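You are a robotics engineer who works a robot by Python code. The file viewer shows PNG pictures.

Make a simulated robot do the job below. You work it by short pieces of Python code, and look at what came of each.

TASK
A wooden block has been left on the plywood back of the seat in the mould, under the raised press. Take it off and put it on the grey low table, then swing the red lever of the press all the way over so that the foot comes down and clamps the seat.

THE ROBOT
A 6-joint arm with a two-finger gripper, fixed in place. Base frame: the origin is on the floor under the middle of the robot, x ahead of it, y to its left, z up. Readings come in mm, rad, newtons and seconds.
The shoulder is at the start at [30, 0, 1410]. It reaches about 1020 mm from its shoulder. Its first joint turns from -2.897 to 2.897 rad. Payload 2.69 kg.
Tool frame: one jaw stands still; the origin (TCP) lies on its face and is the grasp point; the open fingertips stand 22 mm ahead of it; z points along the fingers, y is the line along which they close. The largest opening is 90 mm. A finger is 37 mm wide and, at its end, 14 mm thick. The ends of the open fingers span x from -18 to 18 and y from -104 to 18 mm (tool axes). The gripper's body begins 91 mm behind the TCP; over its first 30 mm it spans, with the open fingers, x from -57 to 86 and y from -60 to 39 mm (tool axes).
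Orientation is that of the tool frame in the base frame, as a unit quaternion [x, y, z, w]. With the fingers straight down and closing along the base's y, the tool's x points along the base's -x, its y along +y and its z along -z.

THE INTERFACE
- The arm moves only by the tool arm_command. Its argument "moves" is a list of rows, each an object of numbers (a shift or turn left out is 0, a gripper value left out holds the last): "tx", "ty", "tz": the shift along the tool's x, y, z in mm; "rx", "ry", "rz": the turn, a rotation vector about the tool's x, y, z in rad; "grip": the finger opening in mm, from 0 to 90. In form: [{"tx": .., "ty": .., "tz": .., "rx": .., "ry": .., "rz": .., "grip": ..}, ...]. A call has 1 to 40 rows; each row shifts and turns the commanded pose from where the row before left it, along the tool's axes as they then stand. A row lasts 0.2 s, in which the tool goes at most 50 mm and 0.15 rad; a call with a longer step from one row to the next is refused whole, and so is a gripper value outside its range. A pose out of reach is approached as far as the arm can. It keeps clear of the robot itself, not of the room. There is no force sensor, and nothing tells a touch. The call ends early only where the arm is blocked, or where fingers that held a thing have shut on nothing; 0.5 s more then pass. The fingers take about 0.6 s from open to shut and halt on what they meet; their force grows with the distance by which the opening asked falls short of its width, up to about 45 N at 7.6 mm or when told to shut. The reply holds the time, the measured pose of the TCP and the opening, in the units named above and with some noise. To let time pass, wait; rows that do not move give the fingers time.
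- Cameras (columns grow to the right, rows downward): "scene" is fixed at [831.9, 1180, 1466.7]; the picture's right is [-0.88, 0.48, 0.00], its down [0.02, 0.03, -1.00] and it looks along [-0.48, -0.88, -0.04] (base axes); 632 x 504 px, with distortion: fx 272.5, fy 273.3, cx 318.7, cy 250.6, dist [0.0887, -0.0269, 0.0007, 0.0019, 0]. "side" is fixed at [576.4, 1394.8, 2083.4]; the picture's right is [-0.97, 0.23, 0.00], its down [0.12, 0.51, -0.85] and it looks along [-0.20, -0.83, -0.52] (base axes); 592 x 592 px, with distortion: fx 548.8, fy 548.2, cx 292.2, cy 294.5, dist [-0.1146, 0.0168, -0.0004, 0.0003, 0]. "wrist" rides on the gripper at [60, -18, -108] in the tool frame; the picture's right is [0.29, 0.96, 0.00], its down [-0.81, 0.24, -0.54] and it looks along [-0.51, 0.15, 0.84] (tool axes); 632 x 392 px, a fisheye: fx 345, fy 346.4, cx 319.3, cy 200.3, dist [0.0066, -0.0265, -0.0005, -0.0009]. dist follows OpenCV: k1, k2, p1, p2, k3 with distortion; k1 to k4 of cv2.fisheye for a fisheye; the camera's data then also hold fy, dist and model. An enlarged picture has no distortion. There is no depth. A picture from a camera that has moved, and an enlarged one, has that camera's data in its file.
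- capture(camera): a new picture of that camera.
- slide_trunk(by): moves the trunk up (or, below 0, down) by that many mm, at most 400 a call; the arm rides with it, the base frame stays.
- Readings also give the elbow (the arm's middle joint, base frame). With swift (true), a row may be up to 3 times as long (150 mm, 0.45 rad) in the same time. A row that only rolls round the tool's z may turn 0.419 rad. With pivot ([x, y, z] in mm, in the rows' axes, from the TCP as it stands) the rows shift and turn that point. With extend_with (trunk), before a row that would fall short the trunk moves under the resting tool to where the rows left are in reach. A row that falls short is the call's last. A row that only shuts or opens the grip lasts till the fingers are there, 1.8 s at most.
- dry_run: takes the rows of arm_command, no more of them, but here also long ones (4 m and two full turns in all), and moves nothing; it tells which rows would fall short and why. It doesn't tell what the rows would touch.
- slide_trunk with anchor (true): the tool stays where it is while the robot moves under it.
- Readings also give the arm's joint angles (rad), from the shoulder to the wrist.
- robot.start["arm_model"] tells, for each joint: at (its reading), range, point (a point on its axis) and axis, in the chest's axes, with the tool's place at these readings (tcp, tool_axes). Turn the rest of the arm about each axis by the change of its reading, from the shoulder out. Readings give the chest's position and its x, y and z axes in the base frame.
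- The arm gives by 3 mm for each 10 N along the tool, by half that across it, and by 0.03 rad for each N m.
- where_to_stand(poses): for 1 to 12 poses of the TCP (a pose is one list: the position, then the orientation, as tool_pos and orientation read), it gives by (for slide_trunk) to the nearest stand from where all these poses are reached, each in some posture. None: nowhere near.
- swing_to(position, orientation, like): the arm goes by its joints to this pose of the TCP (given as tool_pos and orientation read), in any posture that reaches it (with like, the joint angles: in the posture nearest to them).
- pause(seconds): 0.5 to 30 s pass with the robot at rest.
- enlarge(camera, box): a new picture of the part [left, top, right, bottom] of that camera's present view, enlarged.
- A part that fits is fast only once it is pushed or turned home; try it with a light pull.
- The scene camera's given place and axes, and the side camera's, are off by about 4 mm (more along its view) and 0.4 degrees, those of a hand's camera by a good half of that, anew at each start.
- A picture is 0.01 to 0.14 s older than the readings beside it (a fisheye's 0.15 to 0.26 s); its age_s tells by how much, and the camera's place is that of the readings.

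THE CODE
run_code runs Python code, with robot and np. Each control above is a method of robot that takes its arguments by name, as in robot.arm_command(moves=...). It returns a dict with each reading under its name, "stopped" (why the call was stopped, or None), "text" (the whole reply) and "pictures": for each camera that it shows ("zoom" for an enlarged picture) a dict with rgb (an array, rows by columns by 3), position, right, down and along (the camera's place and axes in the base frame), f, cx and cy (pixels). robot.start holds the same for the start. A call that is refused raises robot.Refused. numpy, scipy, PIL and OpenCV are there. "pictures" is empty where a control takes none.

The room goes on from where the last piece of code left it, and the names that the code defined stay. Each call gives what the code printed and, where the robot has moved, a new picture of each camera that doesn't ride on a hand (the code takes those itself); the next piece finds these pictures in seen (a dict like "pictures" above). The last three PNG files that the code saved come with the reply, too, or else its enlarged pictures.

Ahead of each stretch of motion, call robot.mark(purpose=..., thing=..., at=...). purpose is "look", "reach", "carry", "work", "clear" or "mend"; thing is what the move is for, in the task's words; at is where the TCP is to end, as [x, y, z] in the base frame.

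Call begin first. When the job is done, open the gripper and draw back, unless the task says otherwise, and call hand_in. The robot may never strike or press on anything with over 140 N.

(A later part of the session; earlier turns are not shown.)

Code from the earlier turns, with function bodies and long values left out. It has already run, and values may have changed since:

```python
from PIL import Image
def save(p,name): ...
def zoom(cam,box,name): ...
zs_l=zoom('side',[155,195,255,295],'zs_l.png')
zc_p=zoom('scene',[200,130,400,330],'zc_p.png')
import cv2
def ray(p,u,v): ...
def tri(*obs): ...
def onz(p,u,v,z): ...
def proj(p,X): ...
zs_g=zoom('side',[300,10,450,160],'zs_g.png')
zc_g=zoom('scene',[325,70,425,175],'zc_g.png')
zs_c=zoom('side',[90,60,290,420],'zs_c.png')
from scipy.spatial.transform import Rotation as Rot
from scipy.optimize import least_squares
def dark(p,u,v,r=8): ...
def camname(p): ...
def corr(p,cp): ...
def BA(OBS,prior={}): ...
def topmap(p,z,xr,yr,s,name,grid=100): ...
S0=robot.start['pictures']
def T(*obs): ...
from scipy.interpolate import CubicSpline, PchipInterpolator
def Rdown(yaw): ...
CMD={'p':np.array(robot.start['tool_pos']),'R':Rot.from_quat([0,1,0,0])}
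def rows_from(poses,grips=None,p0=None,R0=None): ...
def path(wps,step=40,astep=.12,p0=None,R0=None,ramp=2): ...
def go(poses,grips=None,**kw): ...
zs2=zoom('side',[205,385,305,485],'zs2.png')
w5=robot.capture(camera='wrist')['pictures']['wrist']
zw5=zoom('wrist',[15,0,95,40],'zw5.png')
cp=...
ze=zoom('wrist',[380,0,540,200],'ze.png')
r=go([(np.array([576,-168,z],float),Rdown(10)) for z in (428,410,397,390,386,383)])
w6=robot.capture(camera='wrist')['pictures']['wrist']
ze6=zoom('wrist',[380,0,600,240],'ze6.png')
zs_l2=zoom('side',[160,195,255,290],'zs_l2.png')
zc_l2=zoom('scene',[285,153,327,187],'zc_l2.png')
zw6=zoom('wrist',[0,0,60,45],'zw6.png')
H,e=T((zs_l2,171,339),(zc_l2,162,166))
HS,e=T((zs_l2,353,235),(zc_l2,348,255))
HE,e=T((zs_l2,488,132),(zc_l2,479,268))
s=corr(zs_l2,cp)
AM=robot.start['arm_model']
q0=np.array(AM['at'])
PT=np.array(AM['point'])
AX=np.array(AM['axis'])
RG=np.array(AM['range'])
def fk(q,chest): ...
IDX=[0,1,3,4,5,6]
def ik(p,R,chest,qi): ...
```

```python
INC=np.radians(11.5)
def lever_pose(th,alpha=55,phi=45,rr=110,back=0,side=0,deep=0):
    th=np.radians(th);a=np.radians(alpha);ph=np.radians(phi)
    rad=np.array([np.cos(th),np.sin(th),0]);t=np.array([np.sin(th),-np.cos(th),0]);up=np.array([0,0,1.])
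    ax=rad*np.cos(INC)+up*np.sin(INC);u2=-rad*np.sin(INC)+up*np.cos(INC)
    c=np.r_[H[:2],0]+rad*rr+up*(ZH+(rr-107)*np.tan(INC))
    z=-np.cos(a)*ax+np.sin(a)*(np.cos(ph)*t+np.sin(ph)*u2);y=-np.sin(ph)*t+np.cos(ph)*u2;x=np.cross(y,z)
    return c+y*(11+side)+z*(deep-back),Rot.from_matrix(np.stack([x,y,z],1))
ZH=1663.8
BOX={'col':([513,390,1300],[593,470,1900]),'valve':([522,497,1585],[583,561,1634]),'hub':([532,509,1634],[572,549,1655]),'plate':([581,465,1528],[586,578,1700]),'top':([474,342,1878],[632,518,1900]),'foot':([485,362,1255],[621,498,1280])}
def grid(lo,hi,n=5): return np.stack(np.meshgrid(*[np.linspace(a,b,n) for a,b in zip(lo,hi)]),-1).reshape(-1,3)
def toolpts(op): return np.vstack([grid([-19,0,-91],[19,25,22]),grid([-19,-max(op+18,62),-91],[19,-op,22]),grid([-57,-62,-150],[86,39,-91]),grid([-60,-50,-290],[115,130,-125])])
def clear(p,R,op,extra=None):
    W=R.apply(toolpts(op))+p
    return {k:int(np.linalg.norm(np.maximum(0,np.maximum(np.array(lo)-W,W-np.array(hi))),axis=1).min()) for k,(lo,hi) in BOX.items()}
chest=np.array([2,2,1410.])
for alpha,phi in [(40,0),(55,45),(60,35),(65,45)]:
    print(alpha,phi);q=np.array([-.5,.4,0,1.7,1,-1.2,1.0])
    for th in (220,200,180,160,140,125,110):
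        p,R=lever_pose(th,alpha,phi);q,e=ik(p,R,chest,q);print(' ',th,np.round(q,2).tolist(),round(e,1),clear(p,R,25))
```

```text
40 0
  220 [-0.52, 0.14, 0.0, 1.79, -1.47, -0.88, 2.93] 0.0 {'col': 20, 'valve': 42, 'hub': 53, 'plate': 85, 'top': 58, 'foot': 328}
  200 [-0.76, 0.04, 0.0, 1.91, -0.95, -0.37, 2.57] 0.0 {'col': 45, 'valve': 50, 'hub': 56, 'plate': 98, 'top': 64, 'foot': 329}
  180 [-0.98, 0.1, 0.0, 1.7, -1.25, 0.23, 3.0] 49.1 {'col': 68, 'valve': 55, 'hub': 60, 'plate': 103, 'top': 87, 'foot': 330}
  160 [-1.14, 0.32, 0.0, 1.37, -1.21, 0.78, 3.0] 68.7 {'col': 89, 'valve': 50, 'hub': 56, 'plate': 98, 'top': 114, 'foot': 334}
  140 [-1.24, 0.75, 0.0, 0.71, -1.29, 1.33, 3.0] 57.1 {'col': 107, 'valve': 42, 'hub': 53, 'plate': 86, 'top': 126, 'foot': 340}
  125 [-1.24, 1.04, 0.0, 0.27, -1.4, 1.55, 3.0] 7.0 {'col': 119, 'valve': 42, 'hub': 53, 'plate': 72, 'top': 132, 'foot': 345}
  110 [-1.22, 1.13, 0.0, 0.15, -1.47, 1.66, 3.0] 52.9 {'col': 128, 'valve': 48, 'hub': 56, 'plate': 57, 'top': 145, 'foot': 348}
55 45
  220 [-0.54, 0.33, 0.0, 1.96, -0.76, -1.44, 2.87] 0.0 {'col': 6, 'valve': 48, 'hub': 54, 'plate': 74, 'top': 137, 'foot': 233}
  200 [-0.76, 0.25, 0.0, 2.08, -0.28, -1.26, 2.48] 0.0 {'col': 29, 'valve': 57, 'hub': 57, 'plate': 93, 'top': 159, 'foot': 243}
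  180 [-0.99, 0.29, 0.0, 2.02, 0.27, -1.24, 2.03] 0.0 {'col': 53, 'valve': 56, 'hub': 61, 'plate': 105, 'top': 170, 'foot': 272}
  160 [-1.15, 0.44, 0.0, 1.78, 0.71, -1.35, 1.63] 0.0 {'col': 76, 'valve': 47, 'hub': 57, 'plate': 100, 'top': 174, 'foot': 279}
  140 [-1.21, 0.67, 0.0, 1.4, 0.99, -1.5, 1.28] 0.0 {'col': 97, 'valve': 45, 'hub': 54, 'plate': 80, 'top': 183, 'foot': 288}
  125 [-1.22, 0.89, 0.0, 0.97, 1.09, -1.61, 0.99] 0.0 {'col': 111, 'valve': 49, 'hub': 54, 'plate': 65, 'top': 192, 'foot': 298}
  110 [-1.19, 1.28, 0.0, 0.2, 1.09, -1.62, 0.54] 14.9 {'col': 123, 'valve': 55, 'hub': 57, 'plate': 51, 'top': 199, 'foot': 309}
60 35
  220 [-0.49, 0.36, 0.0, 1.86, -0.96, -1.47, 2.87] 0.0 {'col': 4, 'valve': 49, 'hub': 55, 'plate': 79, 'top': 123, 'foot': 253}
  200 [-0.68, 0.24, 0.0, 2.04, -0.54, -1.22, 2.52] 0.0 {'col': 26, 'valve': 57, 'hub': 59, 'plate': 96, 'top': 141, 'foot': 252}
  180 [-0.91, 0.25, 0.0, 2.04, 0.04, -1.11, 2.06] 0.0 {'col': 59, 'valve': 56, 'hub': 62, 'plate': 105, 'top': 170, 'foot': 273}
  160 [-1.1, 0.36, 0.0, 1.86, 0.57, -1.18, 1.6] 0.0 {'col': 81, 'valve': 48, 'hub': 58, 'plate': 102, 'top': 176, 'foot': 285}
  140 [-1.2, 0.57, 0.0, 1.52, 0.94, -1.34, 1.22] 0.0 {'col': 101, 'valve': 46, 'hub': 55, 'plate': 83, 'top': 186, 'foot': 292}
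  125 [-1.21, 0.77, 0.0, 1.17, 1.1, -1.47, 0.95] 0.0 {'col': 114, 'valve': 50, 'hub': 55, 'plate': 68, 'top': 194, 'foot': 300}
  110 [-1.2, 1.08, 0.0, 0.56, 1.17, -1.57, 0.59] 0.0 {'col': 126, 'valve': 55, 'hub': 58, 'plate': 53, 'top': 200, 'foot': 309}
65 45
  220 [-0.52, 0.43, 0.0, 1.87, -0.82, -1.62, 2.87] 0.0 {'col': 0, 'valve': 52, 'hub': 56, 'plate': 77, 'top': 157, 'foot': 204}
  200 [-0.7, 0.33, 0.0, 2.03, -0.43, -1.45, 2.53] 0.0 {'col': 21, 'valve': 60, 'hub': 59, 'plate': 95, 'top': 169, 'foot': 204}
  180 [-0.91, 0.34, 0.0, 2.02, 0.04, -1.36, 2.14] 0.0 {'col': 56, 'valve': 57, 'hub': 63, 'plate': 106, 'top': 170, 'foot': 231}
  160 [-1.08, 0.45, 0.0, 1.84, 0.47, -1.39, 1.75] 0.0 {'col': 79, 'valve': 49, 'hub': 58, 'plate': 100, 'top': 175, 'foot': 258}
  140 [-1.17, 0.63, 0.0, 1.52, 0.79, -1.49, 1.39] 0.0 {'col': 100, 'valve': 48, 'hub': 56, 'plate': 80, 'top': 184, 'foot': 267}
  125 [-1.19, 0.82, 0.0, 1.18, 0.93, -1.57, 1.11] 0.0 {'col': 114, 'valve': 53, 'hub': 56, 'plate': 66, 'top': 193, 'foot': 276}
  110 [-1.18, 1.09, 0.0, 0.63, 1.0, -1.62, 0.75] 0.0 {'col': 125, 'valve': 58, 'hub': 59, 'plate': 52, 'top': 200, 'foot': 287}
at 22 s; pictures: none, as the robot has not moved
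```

```python
def draw_tool(p,tp,TR,boxes,name):
    im=np.ascontiguousarray(p['rgb']).astype(np.uint8).copy();c=corr(p,cp)
    for lo,hi in boxes:
        V=grid(lo,hi,2);uv=proj(c,TR.apply(V)+tp)
        for i in range(8):
            for j in range(i):
                if (V[i]!=V[j]).sum()==1: cv2.line(im,tuple(uv[i].astype(int)),tuple(uv[j].astype(int)),(255,255,0),1)
    Image.fromarray(im).save(name)
tp0=np.array([153,335.5,1772.9]);R0=Rdown(0)
for n,a,b in [('hinge',(357,186),(398,126)),('house bl',(207,301),(286,224)),('house br',(300,294),(357,205)),('house tr',(288,160),(347,108)),('lens',(176,225),(260,182)),('cam',(419,262),(382,283))]:
    X,e=T((zs_g,*a),(zc_g,*b));print(n,R0.inv().apply(X-tp0),e)
TB=[([-19,0,-91],[19,25,22]),([-32,-62,-150],[32,25,-88]),([-57,-22,-150],[-20,22,-95]),([30,-42,-140],[88,5,-98]),([-55,40,-215],[75,100,-125]),([-50,-50,-285],[50,50,-150])]
draw_tool(zs_g,tp0,R0,TB,'t1.png');draw_tool(zc_g,tp0,R0,TB,'t2.png');draw_tool(zs2,np.array([413,387.5,956.1]),Rdown(90),TB,'t3.png')
```

```text
hinge [  -4.7  100.6 -176.7] [1.7, 1.7]
house bl [ -57.8   46.8 -118.7] [0.6, 0.6]
house br [ -21.9   80.5 -126.4] [0.6, 0.6]
house tr [ -35.6   85.2 -187.6] [0.3, 0.3]
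lens [ -70.2   31.2 -152. ] [1.4, 1.4]
cam [  82.5   -9.7 -122.8] [1.1, 1.1]
at 22 s; pictures: t1.png, t2.png, t3.png
```

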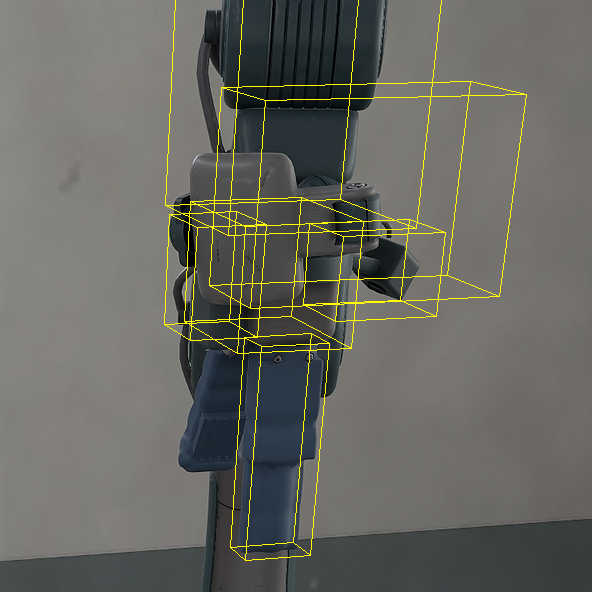

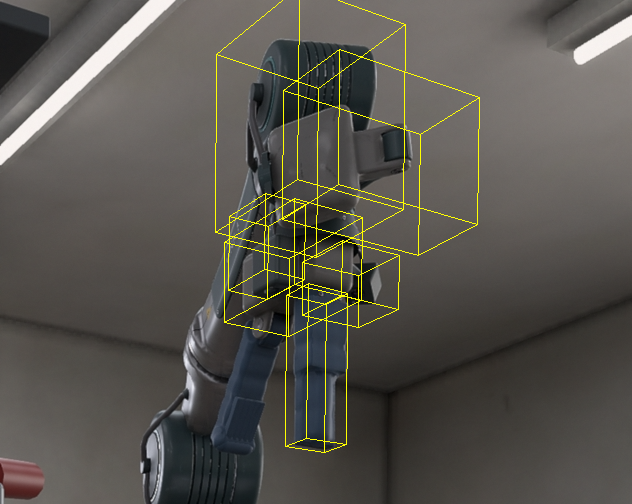

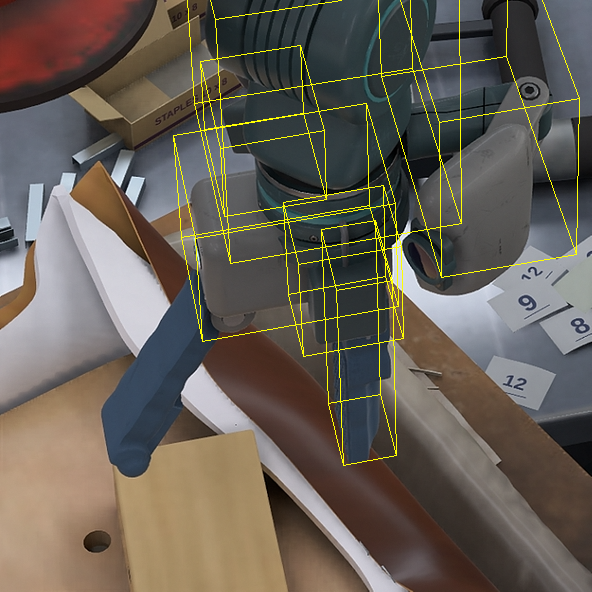

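```python
def toolpts(op):
    jaw=np.vstack([grid([-19,-46+(46-op-7)*s-12,-80+92*s],[19,-46+(46-op-7)*s+8,-80+92*s+4],3) for s in np.linspace(0,1,8)])
    return np.vstack([jaw]+[grid(*b) for b in [([-19,0,-91],[19,20,22]),([-32,-62,-150],[32,25,-88]),([-57,-22,-150],[-20,22,-91]),([30,-42,-140],[88,5,-98]),([-80,15,-200],[-20,70,-115]),([-55,40,-200],[15,112,-120]),([-50,-50,-285],[50,50,-150])]])
qnow=np.array(r['joint angles'])
for alpha in (45,55,65):
  for phi in (45,60,75,90,-150,-135,-120,180,-165):
    for ph2,lab in ((phi,''),):
        def LP(th,**k):
            if phi>90 or phi<-90:
                p,R=lever_pose(th,alpha,phi+180 if phi<0 else 0,**k);return p-R.apply([0,22,0]),R*Rot.from_euler('z',180,degrees=True)
            return lever_pose(th,alpha,phi,**k)
        q=np.array([-.5,.4,0,1.7,-.7,-1.2,2.5 if 0<phi<=90 else -.3]);Q=[];E=[];C=[]
        for th in (220,200,180,160,140,125):
            p,R=LP(th);q,e=ik(p,R,chest,q);Q.append(q);E.append(round(e));c=clear(p,R,25);C.append(min(c.values()))
        Q=np.array(Q);print(alpha,phi,E,C,'j4',Q[[0,4,5],3].round(2).tolist(),'j5',Q[[0,4],4].round(2).tolist(),'j6',Q[:,5].min().round(2),Q[:,5].max().round(2),'j7',Q[[0,4],6].round(2).tolist())
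```

```text
45 45 [0, 0, 0, 0, 0, 0] [6, 29, 53, 50, 46, 48] j4 [2.03, 1.24, 0.67] j5 [-0.69, 1.17] j6 -1.66 -1.07 j7 [2.86, 1.16]
45 60 [0, 0, 0, 0, 0, 2] [4, 26, 51, 50, 47, 48] j4 [2.09, 1.1, 0.2] j5 [-0.42, 1.11] j6 -1.7 -1.26 j7 [2.89, 1.33]
45 75 [0, 0, 0, 0, 0, 26] [3, 25, 50, 51, 48, 47] j4 [2.12, 0.87, 0.2] j5 [-0.16, 1.05] j6 -1.82 -1.39 j7 [2.96, 1.44]
45 90 [12, 0, 0, 0, 0, 55] [3, 26, 50, 52, 48, 46] j4 [2.12, 0.41, 0.2] j5 [0.15, 0.97] j6 -1.9 -1.43 j7 [3.0, 1.43]
45 -150 [0, 0, 0, 0, 0, 0] [10, 33, 55, 47, 42, 45] j4 [1.99, 1.28, 0.75] j5 [-0.91, 1.26] j6 -1.55 -0.9 j7 [-0.34, -2.18]
45 -135 [0, 0, 0, 0, 0, 0] [7, 29, 54, 46, 43, 46] j4 [2.06, 1.18, 0.53] j5 [-0.65, 1.17] j6 -1.64 -1.11 j7 [-0.33, -1.98]
45 -120 [0, 0, 0, 0, 0, 13] [5, 28, 52, 46, 44, 47] j4 [2.11, 1.0, 0.2] j5 [-0.38, 1.1] j6 -1.67 -1.28 j7 [-0.29, -1.84]
45 180 [0, 0, 0, 0, 0, 0] [19, 30, 55, 49, 42, 43] j4 [1.8, 1.29, 0.8] j5 [-1.47, 1.61] j6 -1.4 -0.34 j7 [-0.26, -2.79]
45 -165 [0, 0, 0, 0, 0, 0] [15, 38, 55, 48, 42, 44] j4 [1.9, 1.32, 0.83] j5 [-1.19, 1.4] j6 -1.46 -0.63 j7 [-0.32, -2.45]
55 45 [0, 0, 0, 0, 0, 0] [9, 32, 56, 50, 47, 50] j4 [1.96, 1.4, 0.97] j5 [-0.76, 0.99] j6 -1.61 -1.24 j7 [2.87, 1.28]
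55 60 [0, 0, 0, 0, 0, 0] [5, 28, 52, 51, 48, 51] j4 [2.03, 1.25, 0.74] j5 [-0.48, 0.93] j6 -1.75 -1.46 j7 [2.9, 1.42]
55 75 [0, 0, 0, 0, 0, 7] [3, 26, 50, 52, 49, 50] j4 [2.06, 1.01, 0.2] j5 [-0.2, 0.89] j6 -1.84 -1.61 j7 [2.97, 1.51]
55 90 [16, 0, 0, 0, 0, 41] [3, 26, 50, 53, 50, 49] j4 [2.06, 0.61, 0.2] j5 [0.12, 0.83] j6 -1.92 -1.65 j7 [3.0, 1.52]
55 -150 [0, 0, 0, 0, 0, 0] [10, 20, 56, 47, 44, 47] j4 [1.92, 1.45, 1.05] j5 [-1.0, 1.07] j6 -1.45 -0.99 j7 [-0.32, -2.04]
55 -135 [0, 0, 0, 0, 0, 0] [0, 24, 55, 47, 45, 49] j4 [2.0, 1.34, 0.89] j5 [-0.73, 0.98] j6 -1.6 -1.27 j7 [-0.32, -1.86]
55 -120 [0, 0, 0, 0, 0, 0] [0, 29, 53, 48, 46, 50] j4 [2.05, 1.16, 0.57] j5 [-0.45, 0.93] j6 -1.69 -1.47 j7 [-0.28, -1.74]
55 180 [0, 0, 0, 0, 0, 0] [9, 14, 49, 48, 42, 45] j4 [1.7, 1.45, 1.08] j5 [-1.54, 1.47] j6 -1.21 -0.35 j7 [-0.22, -2.66]
55 -165 [0, 0, 0, 0, 0, 0] [10, 19, 56, 47, 43, 46] j4 [1.81, 1.49, 1.11] j5 [-1.27, 1.22] j6 -1.31 -0.68 j7 [-0.28, -2.3]
65 45 [0, 0, 0, 0, 0, 0] [0, 18, 57, 51, 49, 52] j4 [1.87, 1.52, 1.18] j5 [-0.82, 0.79] j6 -1.62 -1.36 j7 [2.87, 1.39]
65 60 [0, 0, 0, 0, 0, 0] [0, 20, 55, 52, 50, 53] j4 [1.94, 1.36, 0.97] j5 [-0.54, 0.75] j6 -1.74 -1.61 j7 [2.9, 1.49]
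65 75 [0, 0, 0, 0, 0, 0] [0, 24, 52, 54, 51, 54] j4 [1.98, 1.12, 0.58] j5 [-0.24, 0.72] j6 -1.87 -1.78 j7 [2.97, 1.55]
65 90 [18, 0, 0, 0, 0, 27] [0, 27, 50, 56, 52, 53] j4 [1.98, 0.74, 0.2] j5 [0.08, 0.67] j6 -1.98 -1.83 j7 [3.0, 1.55]
65 -150 [0, 0, 0, 0, 0, 0] [0, 0, 40, 49, 47, 51] j4 [1.82, 1.58, 1.25] j5 [-1.07, 0.85] j6 -1.53 -1.11 j7 [-0.3, -1.89]
65 -135 [0, 0, 0, 0, 0, 0] [0, 3, 46, 49, 48, 52] j4 [1.9, 1.47, 1.11] j5 [-0.8, 0.79] j6 -1.64 -1.39 j7 [-0.32, -1.75]
65 -120 [0, 0, 0, 0, 0, 0] [0, 15, 52, 51, 50, 54] j4 [1.96, 1.28, 0.86] j5 [-0.51, 0.75] j6 -1.74 -1.62 j7 [-0.28, -1.66]
65 180 [0, 0, 0, 0, 0, 0] [0, 0, 27, 49, 45, 48] j4 [1.57, 1.58, 1.28] j5 [-1.59, 1.27] j6 -1.39 -0.42 j7 [-0.18, -2.49]
65 -165 [0, 0, 0, 0, 0, 0] [0, 0, 33, 49, 45, 49] j4 [1.7, 1.62, 1.31] j5 [-1.33, 0.99] j6 -1.45 -0.78 j7 [-0.26, -2.12]
at 22 s; pictures: none, as the robot has not moved
```

```python
def tri2(a,b):
    (o1,d1),(o2,d2)=ray(corr(a[0],cp),*a[1:]),ray(corr(b[0],cp),*b[1:])
    s=np.linalg.solve(np.stack([d1[:2],-d2[:2]],1),(o2-o1)[:2]);return o1+d1*s[0]
print('col corner',tri2((zs_l2,242,290),(zc_l2,130,100)),tri2((zs_l2,216,2),(zc_l2,129,2)))
BOX['col']=([519,396,1300],[585,462,1900])
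def LP(th,alpha=45,phi=25,rr=113,back=0,side=0,deep=-5):
    p,R=lever_pose(th,alpha,phi,rr=rr,back=back,deep=deep);return p-R.apply([0,22+side,0]),R*Rot.from_euler('z',180,degrees=True)
q=np.array([-.5,.3,0,2,-1,-1,-.3])
for th,b,sd,op in [(220,90,12,55),(220,45,12,55),(220,0,5,55),(220,0,0,22),(210,0,0,22),(200,0,0,22),(180,0,0,22),(160,0,0,22),(140,0,0,22),(140,70,10,55),(125,0,0,22),(115,0,0,22)]:
    p,R=LP(th,back=b,side=sd);q,e=ik(p,R,chest,q);print(th,b,p,np.round(q,2).tolist(),round(e,1),clear(p,R,op))
    if b==90: qpre=q.copy()
qa,_=ik(np.array([575,-161,470.]),Rdown(10),np.array([4,-2,1010.]),qnow)
for s_ in np.linspace(0,1,11):
    qq=qa+(qpre-qa)*s_;p,R,pts=fk(qq,chest);print(round(s_,1),p,pts[5],pts[3],min(clear(p,R,55).values()))
```

```text
col corner [ 527.2  456.2 1632.5] [ 526.6  454.3 1724.2]
220 90 [ 440.4  368.5 1630.2] [-0.35, 0.12, 0.0, 2.17, -1.1, -1.3, -0.37] 0.0 {'col': 40, 'valve': 124, 'hub': 140, 'plate': 133, 'top': 172, 'foot': 261}
220 45 [ 447.8  412.3 1637. ] [-0.44, 0.16, 0.0, 2.09, -1.04, -1.22, -0.37] 0.0 {'col': 21, 'valve': 84, 'hub': 99, 'plate': 99, 'top': 164, 'foot': 253}
220 0 [ 458.1  454.7 1650.1] [-0.52, 0.2, 0.0, 1.99, -1.0, -1.14, -0.35] 0.0 {'col': 10, 'valve': 49, 'hub': 63, 'plate': 74, 'top': 151, 'foot': 257}
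220 0 [ 460.2  453.7 1654.5] [-0.52, 0.2, 0.0, 1.98, -1.01, -1.13, -0.34] 0.0 {'col': 22, 'valve': 49, 'hub': 62, 'plate': 84, 'top': 170, 'foot': 260}
210 0 [ 448.5  470.8 1654.5] [-0.63, 0.14, 0.0, 2.06, -0.74, -0.96, -0.53] 0.0 {'col': 34, 'valve': 53, 'hub': 63, 'plate': 95, 'top': 177, 'foot': 271}
200 0 [ 440.   489.6 1654.5] [-0.77, 0.11, 0.0, 2.1, -0.38, -0.83, -0.81] 0.0 {'col': 47, 'valve': 57, 'hub': 66, 'plate': 104, 'top': 178, 'foot': 280}
180 0 [ 433.3  530.3 1654.5] [-1.04, 0.18, 0.0, 2.01, 0.45, -0.83, -1.48] 0.0 {'col': 73, 'valve': 62, 'hub': 70, 'plate': 116, 'top': 180, 'foot': 293}
160 0 [ 441.   570.9 1654.5] [-1.2, 0.37, 0.0, 1.74, 1.01, -1.06, -1.94] 0.0 {'col': 97, 'valve': 54, 'hub': 65, 'plate': 112, 'top': 186, 'foot': 301}
140 0 [ 462.   606.3 1654.5] [-1.26, 0.63, 0.0, 1.3, 1.31, -1.33, -2.27] 0.0 {'col': 118, 'valve': 48, 'hub': 61, 'plate': 95, 'top': 196, 'foot': 314}
140 70 [ 394.2  610.2 1635. ] [-1.36, 0.61, 0.0, 1.39, 1.34, -1.44, -2.22] 0.0 {'col': 153, 'valve': 109, 'hub': 123, 'plate': 162, 'top': 198, 'foot': 335}
125 0 [ 485.1  627.  1654.5] [-1.25, 0.92, 0.0, 0.78, 1.41, -1.53, -2.55] 0.0 {'col': 132, 'valve': 50, 'hub': 62, 'plate': 80, 'top': 205, 'foot': 326}
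115 0 [ 503.2  637.1 1654.5] [-1.23, 1.21, 0.0, 0.2, 1.4, -1.6, -2.86] 17.2 {'col': 139, 'valve': 53, 'hub': 64, 'plate': 70, 'top': 209, 'foot': 334}
0.0 [ 573. -157.  870.] [ 573. -157. 1108.] [ 420.4 -112.9 1449.3] 439
0.1 [ 640.3 -139.7  935.3] [ 591.3 -124.4 1167.7] [ 418.9  -86.3 1500.1] 387
0.2 [ 699.1 -104.6 1010.6] [ 600.9  -89.1 1226.9] [ 409.4  -59.3 1549.5] 337
0.3 [ 743.6  -53.2 1093.7] [ 601.6  -52.4 1284.8] [ 391.9  -33.2 1596.8] 293
0.4 [ 768.8   11.3 1181.8] [ 593.6  -15.8 1340.5] [ 367.    -9.5 1641. ] 249
0.5 [ 771.1   84.1 1271.4] [ 577.3   19.4 1393.4] [ 335.2   10.7 1681.5] 204
0.6 [ 748.5  159.5 1359.1] [ 553.4   51.8 1442.8] [ 297.6   26.4 1717.8] 180
0.7 [ 701.   231.2 1441.6] [ 522.7   80.6 1488.1] [ 255.1   36.7 1749.1] 156
0.8 [ 630.9  293.3 1515.8] [ 486.3  104.7 1528.6] [ 208.9   41.  1775. ] 78
0.9 [ 542.2  340.3 1579.3] [ 445.4  123.5 1564.1] [ 160.6   38.7 1795.1] 24
1.0 [ 440.4  368.5 1630.2] [ 401.2  136.5 1594. ] [ 111.4   29.8 1809.1] 40
at 22 s; pictures: none, as the robot has not moved
```

```python
robot.mark(purpose='clear',thing='wooden block',at=[575,-162,440])
Rr=Rdown(10)
r=go([(CMD['p'],Rr)]+[(np.array(p,float),Rr) for p in [(575.3,-164,387),(575,-162,402),(575,-162,425),(575,-162,440)]],[90,None,None,None,None])
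w7=robot.capture(camera='wrist')['pictures']['wrist'];save(w7,'w7.png')
assert r['stopped'] is None
PRE=LP(220,back=90,side=10)
robot.mark(purpose='reach',thing='red lever',at=[float(x) for x in LP(220)[0]])
r=robot.slide_trunk(by=400);print(r['text']);CMD['p']=CMD['p']+[0,0,400]
w8=robot.capture(camera='wrist')['pictures']['wrist'];save(w8,'w8.png')
```

```text
clock: 23.9
tool_pos: [573.0, -162.9, 442.0]
orientation: [-0.087, 0.996, 0.001, 0.0]
gripper_width: 89.8
joint angles: [0.293, 1.44, 0.0, 1.377, 0.009, 0.321, -0.476]
elbow: [418.9, -116.3, 1022.6]
joints allow a turn about the tool's z of: [3.491, -2.443]
trunk travel left (down, up): [-79.0, 461.0]
chest position: [4.3, -1.8, 1010.2]
chest axes: [[1.0, 0.0, -0.0037], [0.0, 1.0, 0.0012], [0.0037, -0.0012, 1.0]]
stopped None cmd [ 575. -162.  440.]
clock: 29.0
tool_pos: [573.4, -163.4, 840.4]
orientation: [-0.087, 0.996, 0.002, -0.001]
gripper_width: 89.8
joint angles: [0.293, 1.438, 0.0, 1.381, 0.01, 0.319, -0.476]
elbow: [420.5, -117.9, 1422.5]
trunk travel left (down, up): [-479.0, 61.0]
chest position: [6.0, -1.2, 1409.4]
chest axes: [[1.0, 0.0, -0.0038], [0.0, 1.0, 0.0011], [0.0038, -0.0011, 1.0]]
at 29 s; pictures: scene, side, w7.png, w8.png
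```

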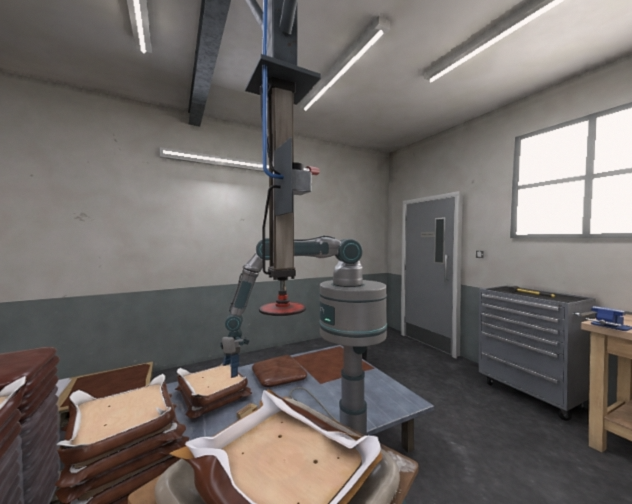

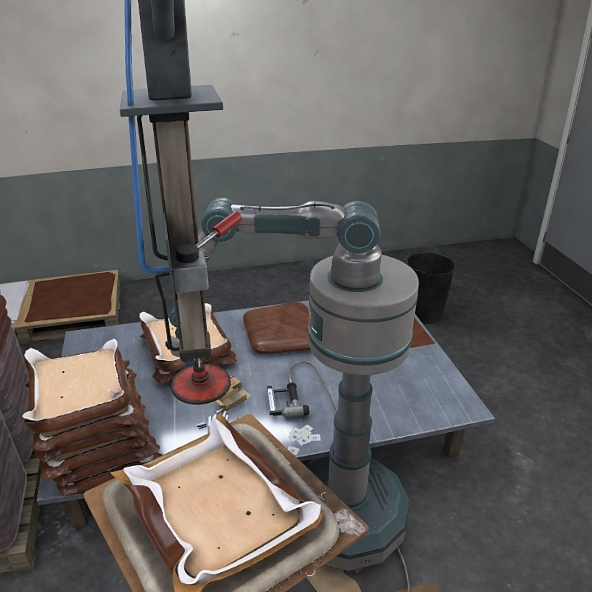

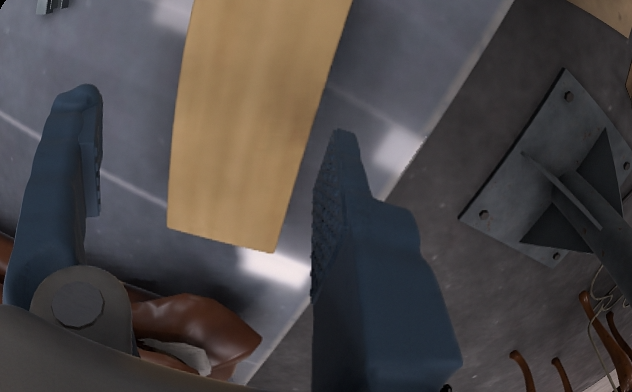

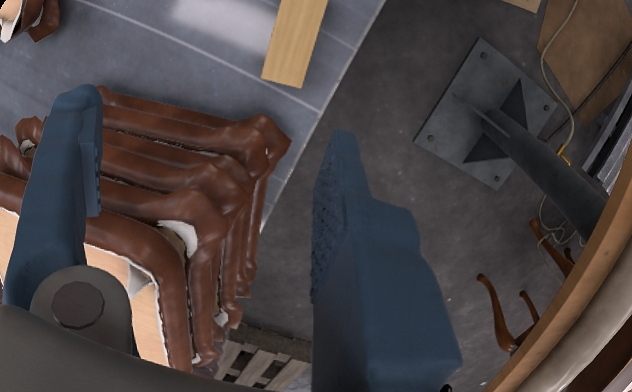

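```python
chest=np.array([3,1,1409.5])
qa,_=ik(CMD['p'],CMD['R'],chest,np.array(r['joint angles']))
qm,_=ik(*LP(220,back=200,side=10),chest,qpre)
PRE=LP(220,back=75,side=10)
qb,_=ik(*PRE,chest,qpre)
fq=CubicSpline([0,.87,1],np.array([qa,qm,qb]),bc_type=((1,(qm-qa)/.87),(1,(qb-qm)/.13)))
ss=np.linspace(0,1,300);FKs=[fk(fq(s),chest) for s in ss]
d=np.r_[0,np.cumsum([max(np.linalg.norm(a[0]-b[0])/47,(a[1].inv()*b[1]).magnitude()/.135) for a,b in zip(FKs[:-1],FKs[1:])])]
n=int(np.ceil(d[-1]+2.5));w=np.minimum(1,np.minimum(np.arange(1,n+1)/3,np.arange(n,0,-1)/4));u=np.interp(np.cumsum(w)/w.sum()*d[-1],d,ss)
up=[fk(fq(s),chest)[:2] for s in u];up[-1]=PRE
for s,(p,R) in zip(u,up): print(p,np.round(fq(s),2).tolist(),min(clear(p,R,55).values()))
rw=rows_from(up);print(n,max(np.linalg.norm([x['tx'],x['ty'],x['tz']]) for x in rw),max(np.linalg.norm([x['rx'],x['ry'],x['rz']]) for x in rw))
dr=robot.dry_run(moves=rows_from(up+[LP(t) for t in (220,205,190,175,160,145,130)]));print(dr['text'],dr.keys())
```

```text
[ 586.1 -163.5  850.6] [0.28, 1.43, 0.0, 1.37, -0.02, 0.3, -0.46] 451
[ 607.5 -166.5  872.8] [0.28, 1.38, 0.0, 1.41, -0.07, 0.24, -0.46] 438
[ 637.3 -170.2  908.4] [0.27, 1.32, 0.0, 1.45, -0.13, 0.15, -0.45] 423
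[ 664.2 -172.3  946.4] [0.26, 1.25, 0.0, 1.51, -0.2, 0.05, -0.44] 411
[ 687.7 -172.   986.6] [0.26, 1.18, 0.0, 1.56, -0.27, -0.04, -0.44] 402
[ 707.7 -168.9 1028.6] [0.26, 1.11, 0.0, 1.61, -0.34, -0.14, -0.43] 395
[ 723.7 -162.8 1071.9] [0.26, 1.04, 0.0, 1.66, -0.41, -0.24, -0.43] 391
[ 735.2 -153.5 1116. ] [0.27, 0.97, 0.0, 1.71, -0.49, -0.34, -0.42] 388
[ 742.1 -141.1 1160.4] [0.27, 0.9, 0.0, 1.77, -0.56, -0.44, -0.42] 387
[ 744.1 -125.7 1204.3] [0.27, 0.84, 0.0, 1.82, -0.63, -0.53, -0.41] 380
[ 741.1 -107.8 1247.2] [0.28, 0.77, 0.0, 1.87, -0.7, -0.63, -0.41] 374
[ 733.4  -87.7 1288.5] [0.28, 0.7, 0.0, 1.92, -0.77, -0.72, -0.4] 367
[ 721.1  -65.9 1327.7] [0.28, 0.64, 0.0, 1.97, -0.83, -0.82, -0.4] 361
[ 704.6  -42.8 1364.6] [0.28, 0.58, 0.0, 2.02, -0.9, -0.91, -0.39] 357
[ 684.2  -18.8 1399. ] [0.28, 0.51, 0.0, 2.07, -0.96, -1.0, -0.39] 353
[ 660.6    5.6 1430.9] [0.28, 0.45, 0.0, 2.11, -1.02, -1.08, -0.38] 351
[ 633.9   30.2 1460.1] [0.28, 0.39, 0.0, 2.16, -1.08, -1.16, -0.38] 334
[ 604.8   54.8 1486.9] [0.27, 0.34, 0.0, 2.2, -1.14, -1.24, -0.37] 306
[ 573.6   79.3 1511.3] [0.26, 0.28, 0.0, 2.24, -1.19, -1.32, -0.37] 282
[ 540.9  103.9 1533.5] [0.24, 0.22, 0.0, 2.28, -1.24, -1.39, -0.36] 258
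[ 507.1  128.9 1553.7] [0.21, 0.17, 0.0, 2.31, -1.29, -1.46, -0.36] 235
[ 473.6  155.4 1572.3] [0.18, 0.12, 0.0, 2.33, -1.33, -1.52, -0.35] 218
[ 443.   185.8 1589.6] [0.11, 0.07, 0.0, 2.35, -1.35, -1.55, -0.35] 197
[ 423.5  224.6 1605.5] [0.02, 0.04, 0.0, 2.34, -1.33, -1.55, -0.35] 169
[ 424.7  269.4 1617. ] [-0.11, 0.05, 0.0, 2.29, -1.27, -1.49, -0.35] 129
[ 435.2  314.1 1624.6] [-0.22, 0.08, 0.0, 2.23, -1.2, -1.4, -0.36] 88
[ 441.5  348.2 1629.4] [-0.3, 0.1, 0.0, 2.19, -1.14, -1.33, -0.36] 56
[ 443.6  371.1 1632.5] [-0.36, 0.12, 0.0, 2.16, -1.1, -1.29, -0.36] 36
[ 443.7  382.7 1634.2] [-0.39, 0.13, 0.0, 2.14, -1.08, -1.26, -0.36] 29
29 46.59082496709134 0.13274469473035108
every row is in reach dict_keys(['stopped', 'text', 'every row is in reach', 'pictures'])
at 29 s; pictures: scene, side
```

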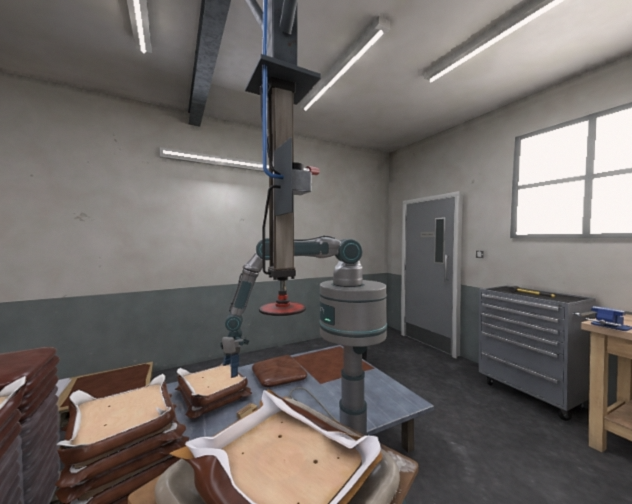

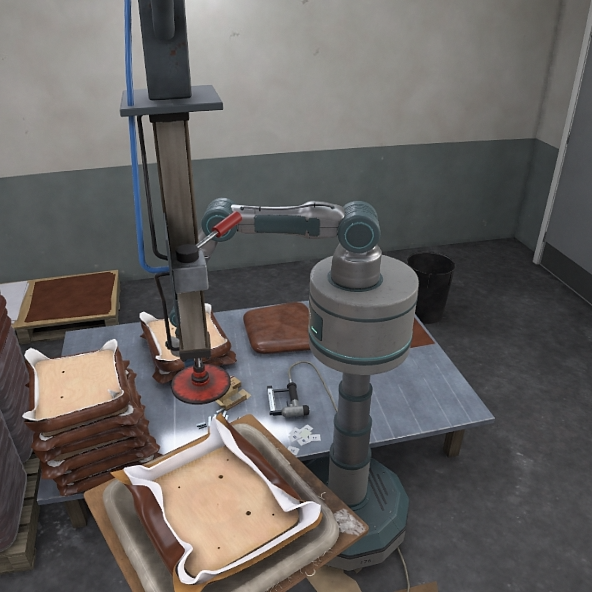

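```python
robot.mark(purpose='reach',thing='red lever',at=[float(x) for x in LP(220)[0]])
r=go(up,[None]*10+[50]+[None]*(len(up)-11))
w9=robot.capture(camera='wrist')['pictures']['wrist'];save(w9,'w9.png')
zs9=zoom('side',[155,150,315,310],'zs9.png')
zc9=zoom('scene',[270,135,370,215],'zc9.png')
print(proj(corr(w9,cp),[H,HS,HE]))
```

```text
clock: 35.9
tool_pos: [443.0, 381.7, 1634.0]
orientation: [-0.621, 0.2, 0.11, 0.75]
gripper_width: 49.5
joint angles: [-0.38, 0.112, 0.0, 2.15, -1.086, -1.264, -0.353]
elbow: [111.9, 32.7, 1806.6]
joints allow a turn about the tool's z of: [3.316, -2.618]
trunk travel left (down, up): [-479.0, 61.0]
chest position: [3.1, 1.3, 1409.3]
chest axes: [[1.0, 0.0, -0.0019], [0.0, 1.0, -0.0006], [0.0019, 0.0006, 1.0]]
stopped None cmd [ 443.7  382.7 1634.2]
zs9.png (592, 592, 3) {'position': array([ 576.4, 1394.8, 2083.4]), 'right': array([-1. ,  0.2,  0. ]), 'down': array([ 0.1,  0.5, -0.9]), 'along': array([-0.2, -0.8, -0.5]), 'f': 1998.8, 'cx': 507.8, 'cy': 534.8, 'age_s': 0.057}
zc9.png (504, 632, 3) {'position': array([ 831.9, 1180. , 1466.7]), 'right': array([-0.9,  0.5,  0. ]), 'down': array([ 0.,  0., -1.]), 'along': array([-0.5, -0.9, -0. ]), 'f': 1729.3, 'cx': 308.2, 'cy': 724.9, 'age_s': 0.108}
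[[306.8 -19.1]
 [298.4  53.3]
 [274.6 142.5]]
at 36 s; pictures: scene, side, w9.png, zs9.png, zc9.png
```

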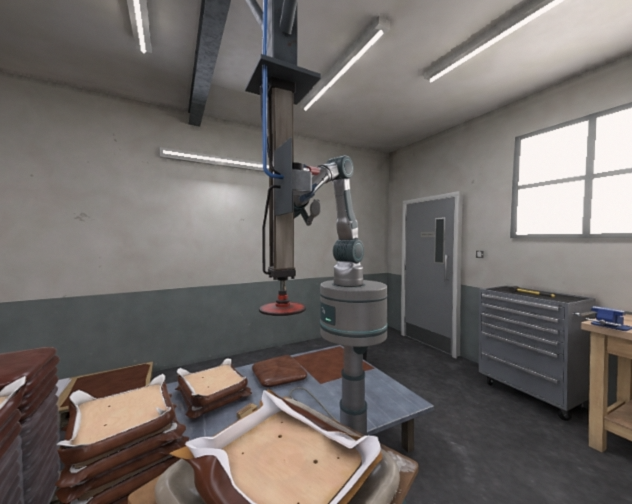

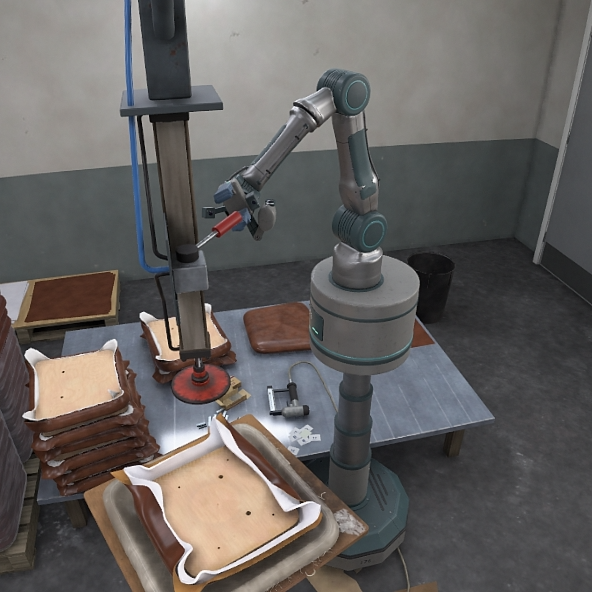

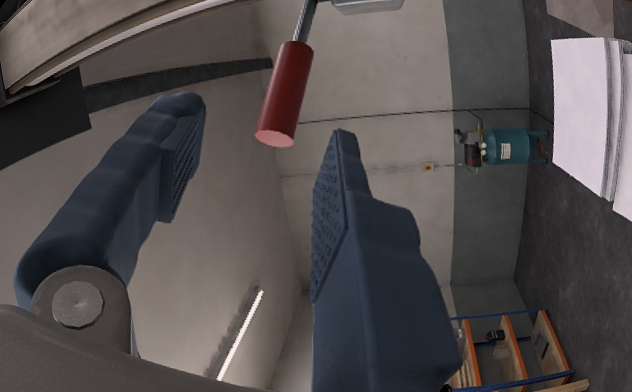

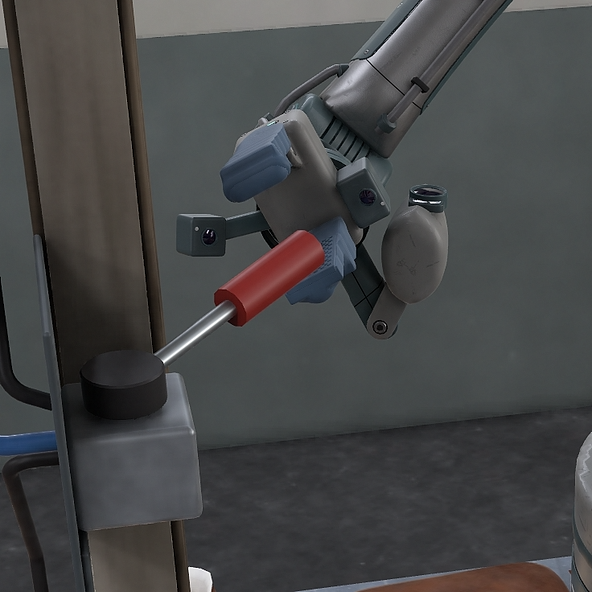

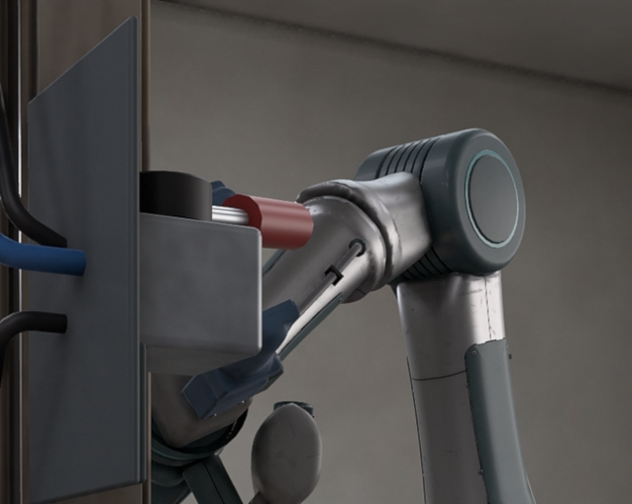

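```python
zw9=zoom('wrist',[200,0,440,155],'zw9.png')
print(proj(corr(zw9,cp),[H,HS,HE]))
print(T((zs_l2,488,132),(zc_l2,479,268),(w9,274,138.5)),T((zs_l2,353,235),(zc_l2,348,255),(w9,297,49)))
```

```text
zw9.png (632, 632, 3) {'position': array([ 484.9,  266.3, 1607.7]), 'right': array([-0.1,  0.2, -1. ]), 'down': array([-0.9, -0.4,  0.1]), 'along': array([-0.4,  0.9,  0.2]), 'f': 763.8, 'cx': 313.8, 'cy': 628.9, 'age_s': 0.203}
[[281.5  66.4]
 [264.4 283.5]
 [213.4 499.5]]
(array([ 447.8,  442.7, 1669.9]), [0.8, 1.3, 1.0]) (array([ 495.3,  480.8, 1658.1]), [0.8, 1.3, 1.8])
at 36 s; pictures: zw9.png
```

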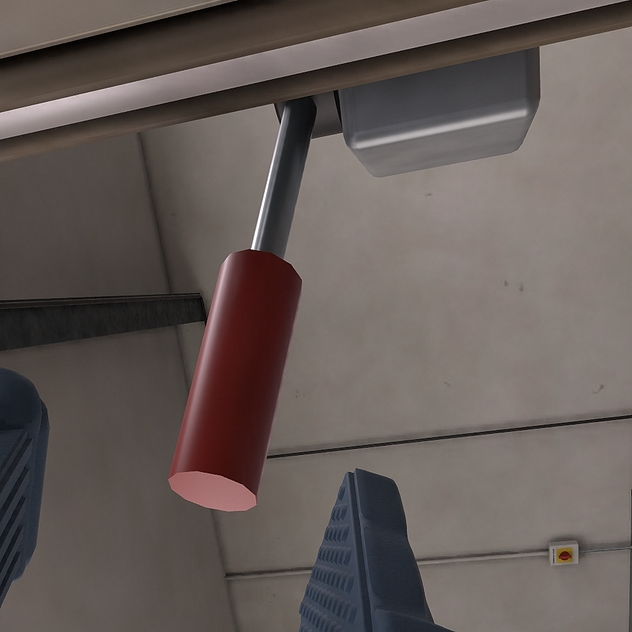

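```python
H=H+np.array([1.3,1.0,0]);ZH=1664.0
robot.mark(purpose='reach',thing='red lever',at=[float(x) for x in LP(220)[0]])
r=go(path([LP(220,back=15,side=7),LP(220,side=1)],step=25))
assert r['stopped'] is None
w10=robot.capture(camera='wrist')['pictures']['wrist'];save(w10,'w10.png')
r=go([(CMD['p'],CMD['R'])],[0])
def lag(r,th):
    t=np.array([np.sin(np.radians(th)),-np.cos(np.radians(th)),0]);rad=np.array([-t[1],t[0],0]);d=np.array(r['tool_pos'])-CMD['p']
    print('lag tangential %.1f radial %.1f z %.1f'%(-d@t,d@rad,d[2]),'rot',np.degrees((Rot.from_quat(r['orientation'])*CMD['R'].inv()).as_rotvec()));return -d@t
lag(r,220)
w11=robot.capture(camera='wrist')['pictures']['wrist'];save(w11,'w11.png')
zs11=zoom('side',[155,150,315,310],'zs11.png')
```

```text
clock: 38.2
tool_pos: [457.6, 452.3, 1653.4]
orientation: [-0.622, 0.2, 0.11, 0.749]
gripper_width: 49.5
joint angles: [-0.515, 0.185, 0.0, 1.991, -1.014, -1.129, -0.33]
elbow: [127.5, 57.3, 1800.1]
joints allow a turn about the tool's z of: [3.316, -2.618]
trunk travel left (down, up): [-479.0, 61.0]
chest position: [3.2, 1.8, 1409.3]
chest axes: [[1.0, 0.0, -0.002], [0.0, 1.0, -0.001], [0.002, 0.001, 1.0]]
stopped None cmd [ 461.   454.9 1653.8]
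clock: 39.1
tool_pos: [460.0, 453.4, 1656.2]
orientation: [-0.618, 0.196, 0.105, 0.754]
gripper_width: 21.6
joint angles: [-0.518, 0.188, 0.0, 1.99, -0.998, -1.136, -0.353]
elbow: [131.8, 55.9, 1799.7]
joints allow a turn about the tool's z of: [3.316, -2.618]
trunk travel left (down, up): [-479.0, 61.0]
chest position: [3.5, 1.5, 1409.3]
chest axes: [[1.0, -0.0001, -0.0022], [0.0001, 1.0, -0.0008], [0.0022, 0.0008, 1.0]]
stopped None cmd [ 461.   454.9 1653.8]
lag tangential 0.5 radial 1.8 z 2.4 rot [ 0.3 -0.6 -0.2]
zs11.png (592, 592, 3) {'position': array([ 576.4, 1394.8, 2083.4]), 'right': array([-1. ,  0.2,  0. ]), 'down': array([ 0.1,  0.5, -0.9]), 'along': array([-0.2, -0.8, -0.5]), 'f': 1998.8, 'cx': 507.8, 'cy': 534.8, 'age_s': 0.107}
at 39 s; pictures: scene, side, w10.png, w11.png, zs11.png
```

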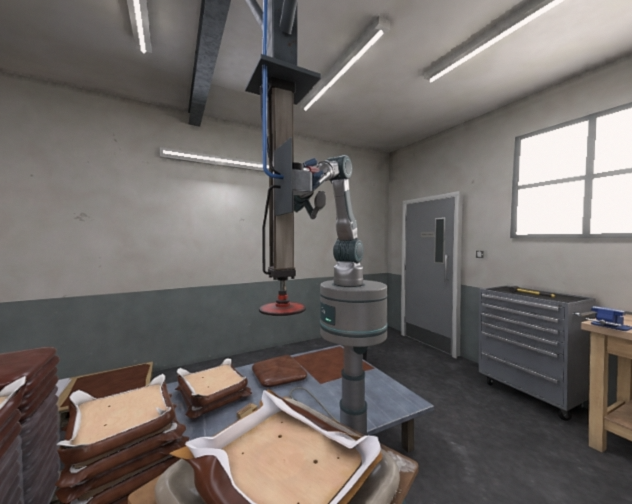

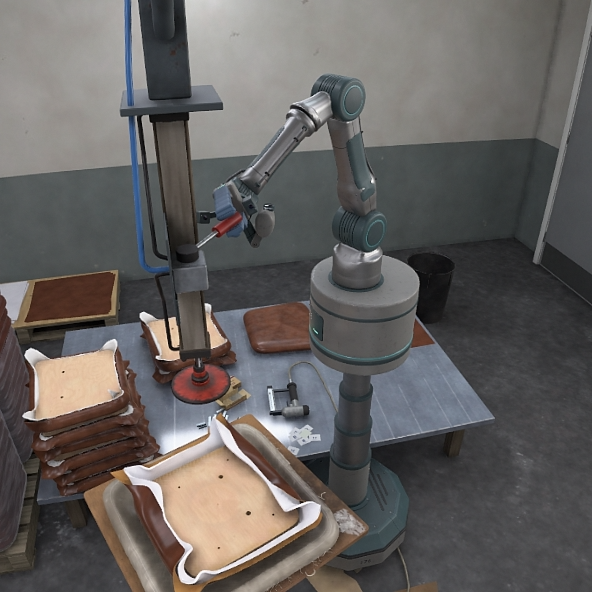

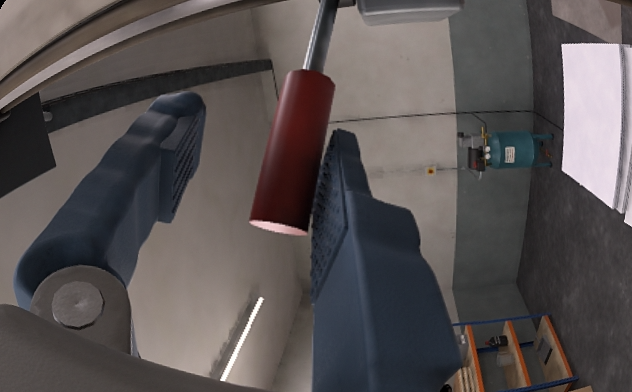

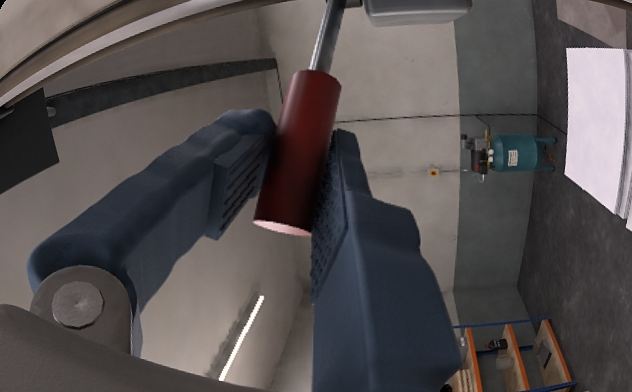

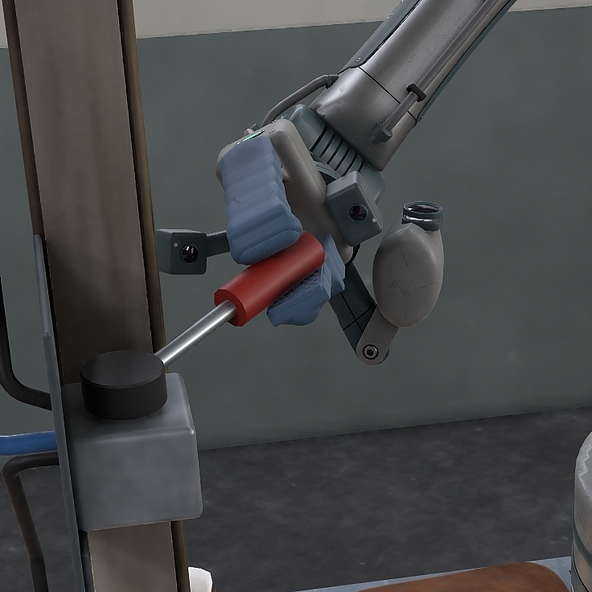

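```python
def arc(a,b,rate=5.5):
    n=max(3,int(np.ceil(abs(b-a)/rate+2)));w=np.minimum(1,np.minimum(np.arange(1,n+1),np.arange(n,0,-1))/3)
    return [LP(t,side=-1) for t in a+(b-a)*np.cumsum(w)/w.sum()]
robot.mark(purpose='work',thing='red lever',at=[float(x) for x in LP(140)[0]])
r=go(arc(220,154));lag(r,154)
w12=robot.capture(camera='wrist')['pictures']['wrist'];save(w12,'w12.png')
zs12=zoom('side',[155,180,315,340],'zs12.png')
```

```text
clock: 42.2
tool_pos: [447.1, 577.2, 1656.7]
orientation: [-0.409, 0.509, -0.325, 0.684]
gripper_width: 20.6
joint angles: [-1.232, 0.426, 0.0, 1.63, 1.14, -1.154, -2.07]
elbow: [99.7, 192.2, 1762.9]
joints allow a turn about the tool's z of: [5.061, -0.873]
trunk travel left (down, up): [-479.0, 61.0]
chest position: [3.4, 1.8, 1409.2]
chest axes: [[1.0, -0.0002, -0.0022], [0.0002, 1.0, -0.001], [0.0022, 0.001, 1.0]]
stopped None cmd [ 447.2  582.8 1655.6]
lag tangential 5.1 radial -2.3 z 1.1 rot [-0.3  0.2 -1.1]
zs12.png (592, 592, 3) {'position': array([ 576.4, 1394.8, 2083.4]), 'right': array([-1. ,  0.2,  0. ]), 'down': array([ 0.1,  0.5, -0.9]), 'along': array([-0.2, -0.8, -0.5]), 'f': 2006.4, 'cx': 508.0, 'cy': 424.1, 'age_s': 0.057}
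at 43 s; pictures: scene, side, w12.png, zs12.png
```

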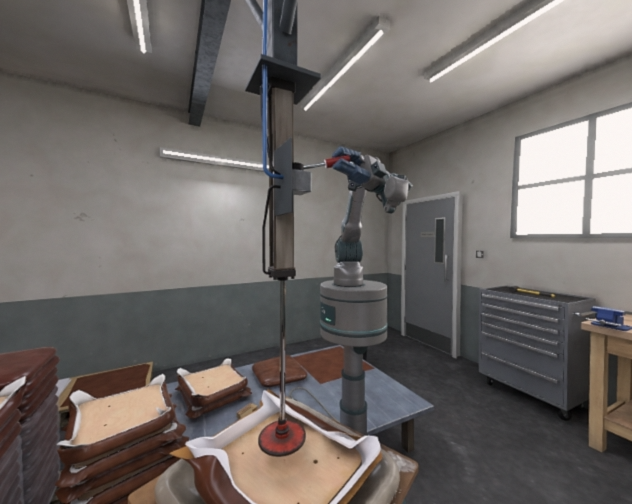

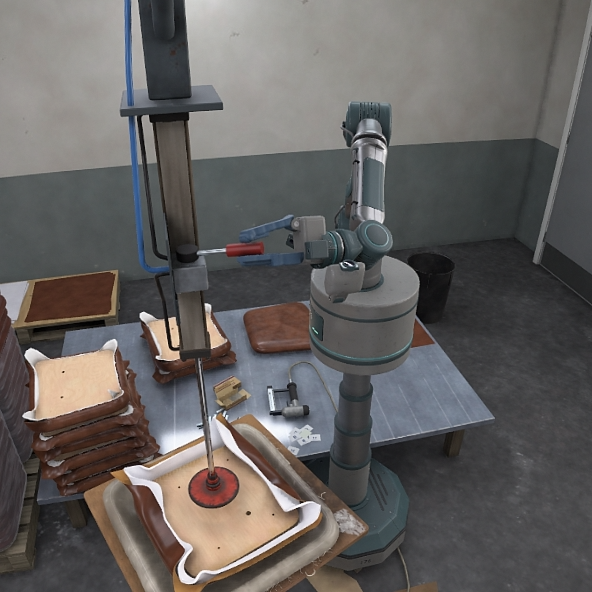

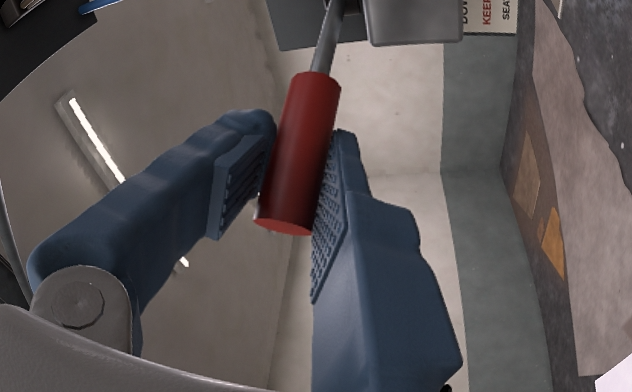

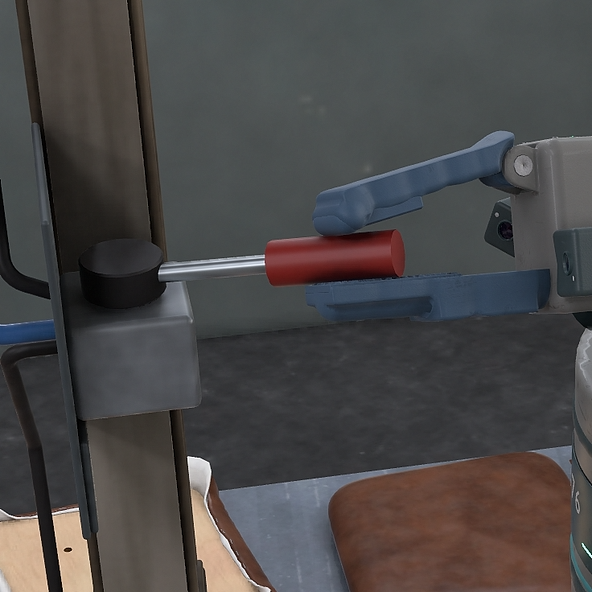

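```python
sg=robot.enlarge(camera='wrist',box=[330,0,600,50])['pictures']['zoom'];Image.fromarray(np.rot90(sg['rgb'],-1).astype(np.uint8)).save('sign.png')
def lever_angle():
    a=robot.enlarge(camera='side',box=[195,215,285,305])['pictures']['zoom'];b=robot.enlarge(camera='scene',box=[300,135,370,185])['pictures']['zoom'];o=[]
    for p in (a,b):
        im=p['rgb'].astype(float);m=((im[...,0]>1.5*im[...,1])&(im[...,0]>1.4*im[...,2])&(im[...,0]>40)&(im[...,2]>.85*im[...,1])).astype(np.uint8)
        n,l,st,c=cv2.connectedComponentsWithStats(cv2.morphologyEx(m,cv2.MORPH_CLOSE,np.ones((15,15))));k=1+np.argmax(st[1:,4]);o.append((p,*c[k]))
    X,e=T(*o);v=X-(H-[1.3,1,0]);ang=np.degrees(np.arctan2(v[1],v[0]))%360;print('handle',X,e,'r',np.hypot(*v[:2]).round(1),'angle',ang.round(1));return ang
lever_angle()
```

```text
handle [ 458.3  570.4 1664.8] [1.9, 1.9] r 102.5 angle 156.1
at 43 s; pictures: sign.png
```

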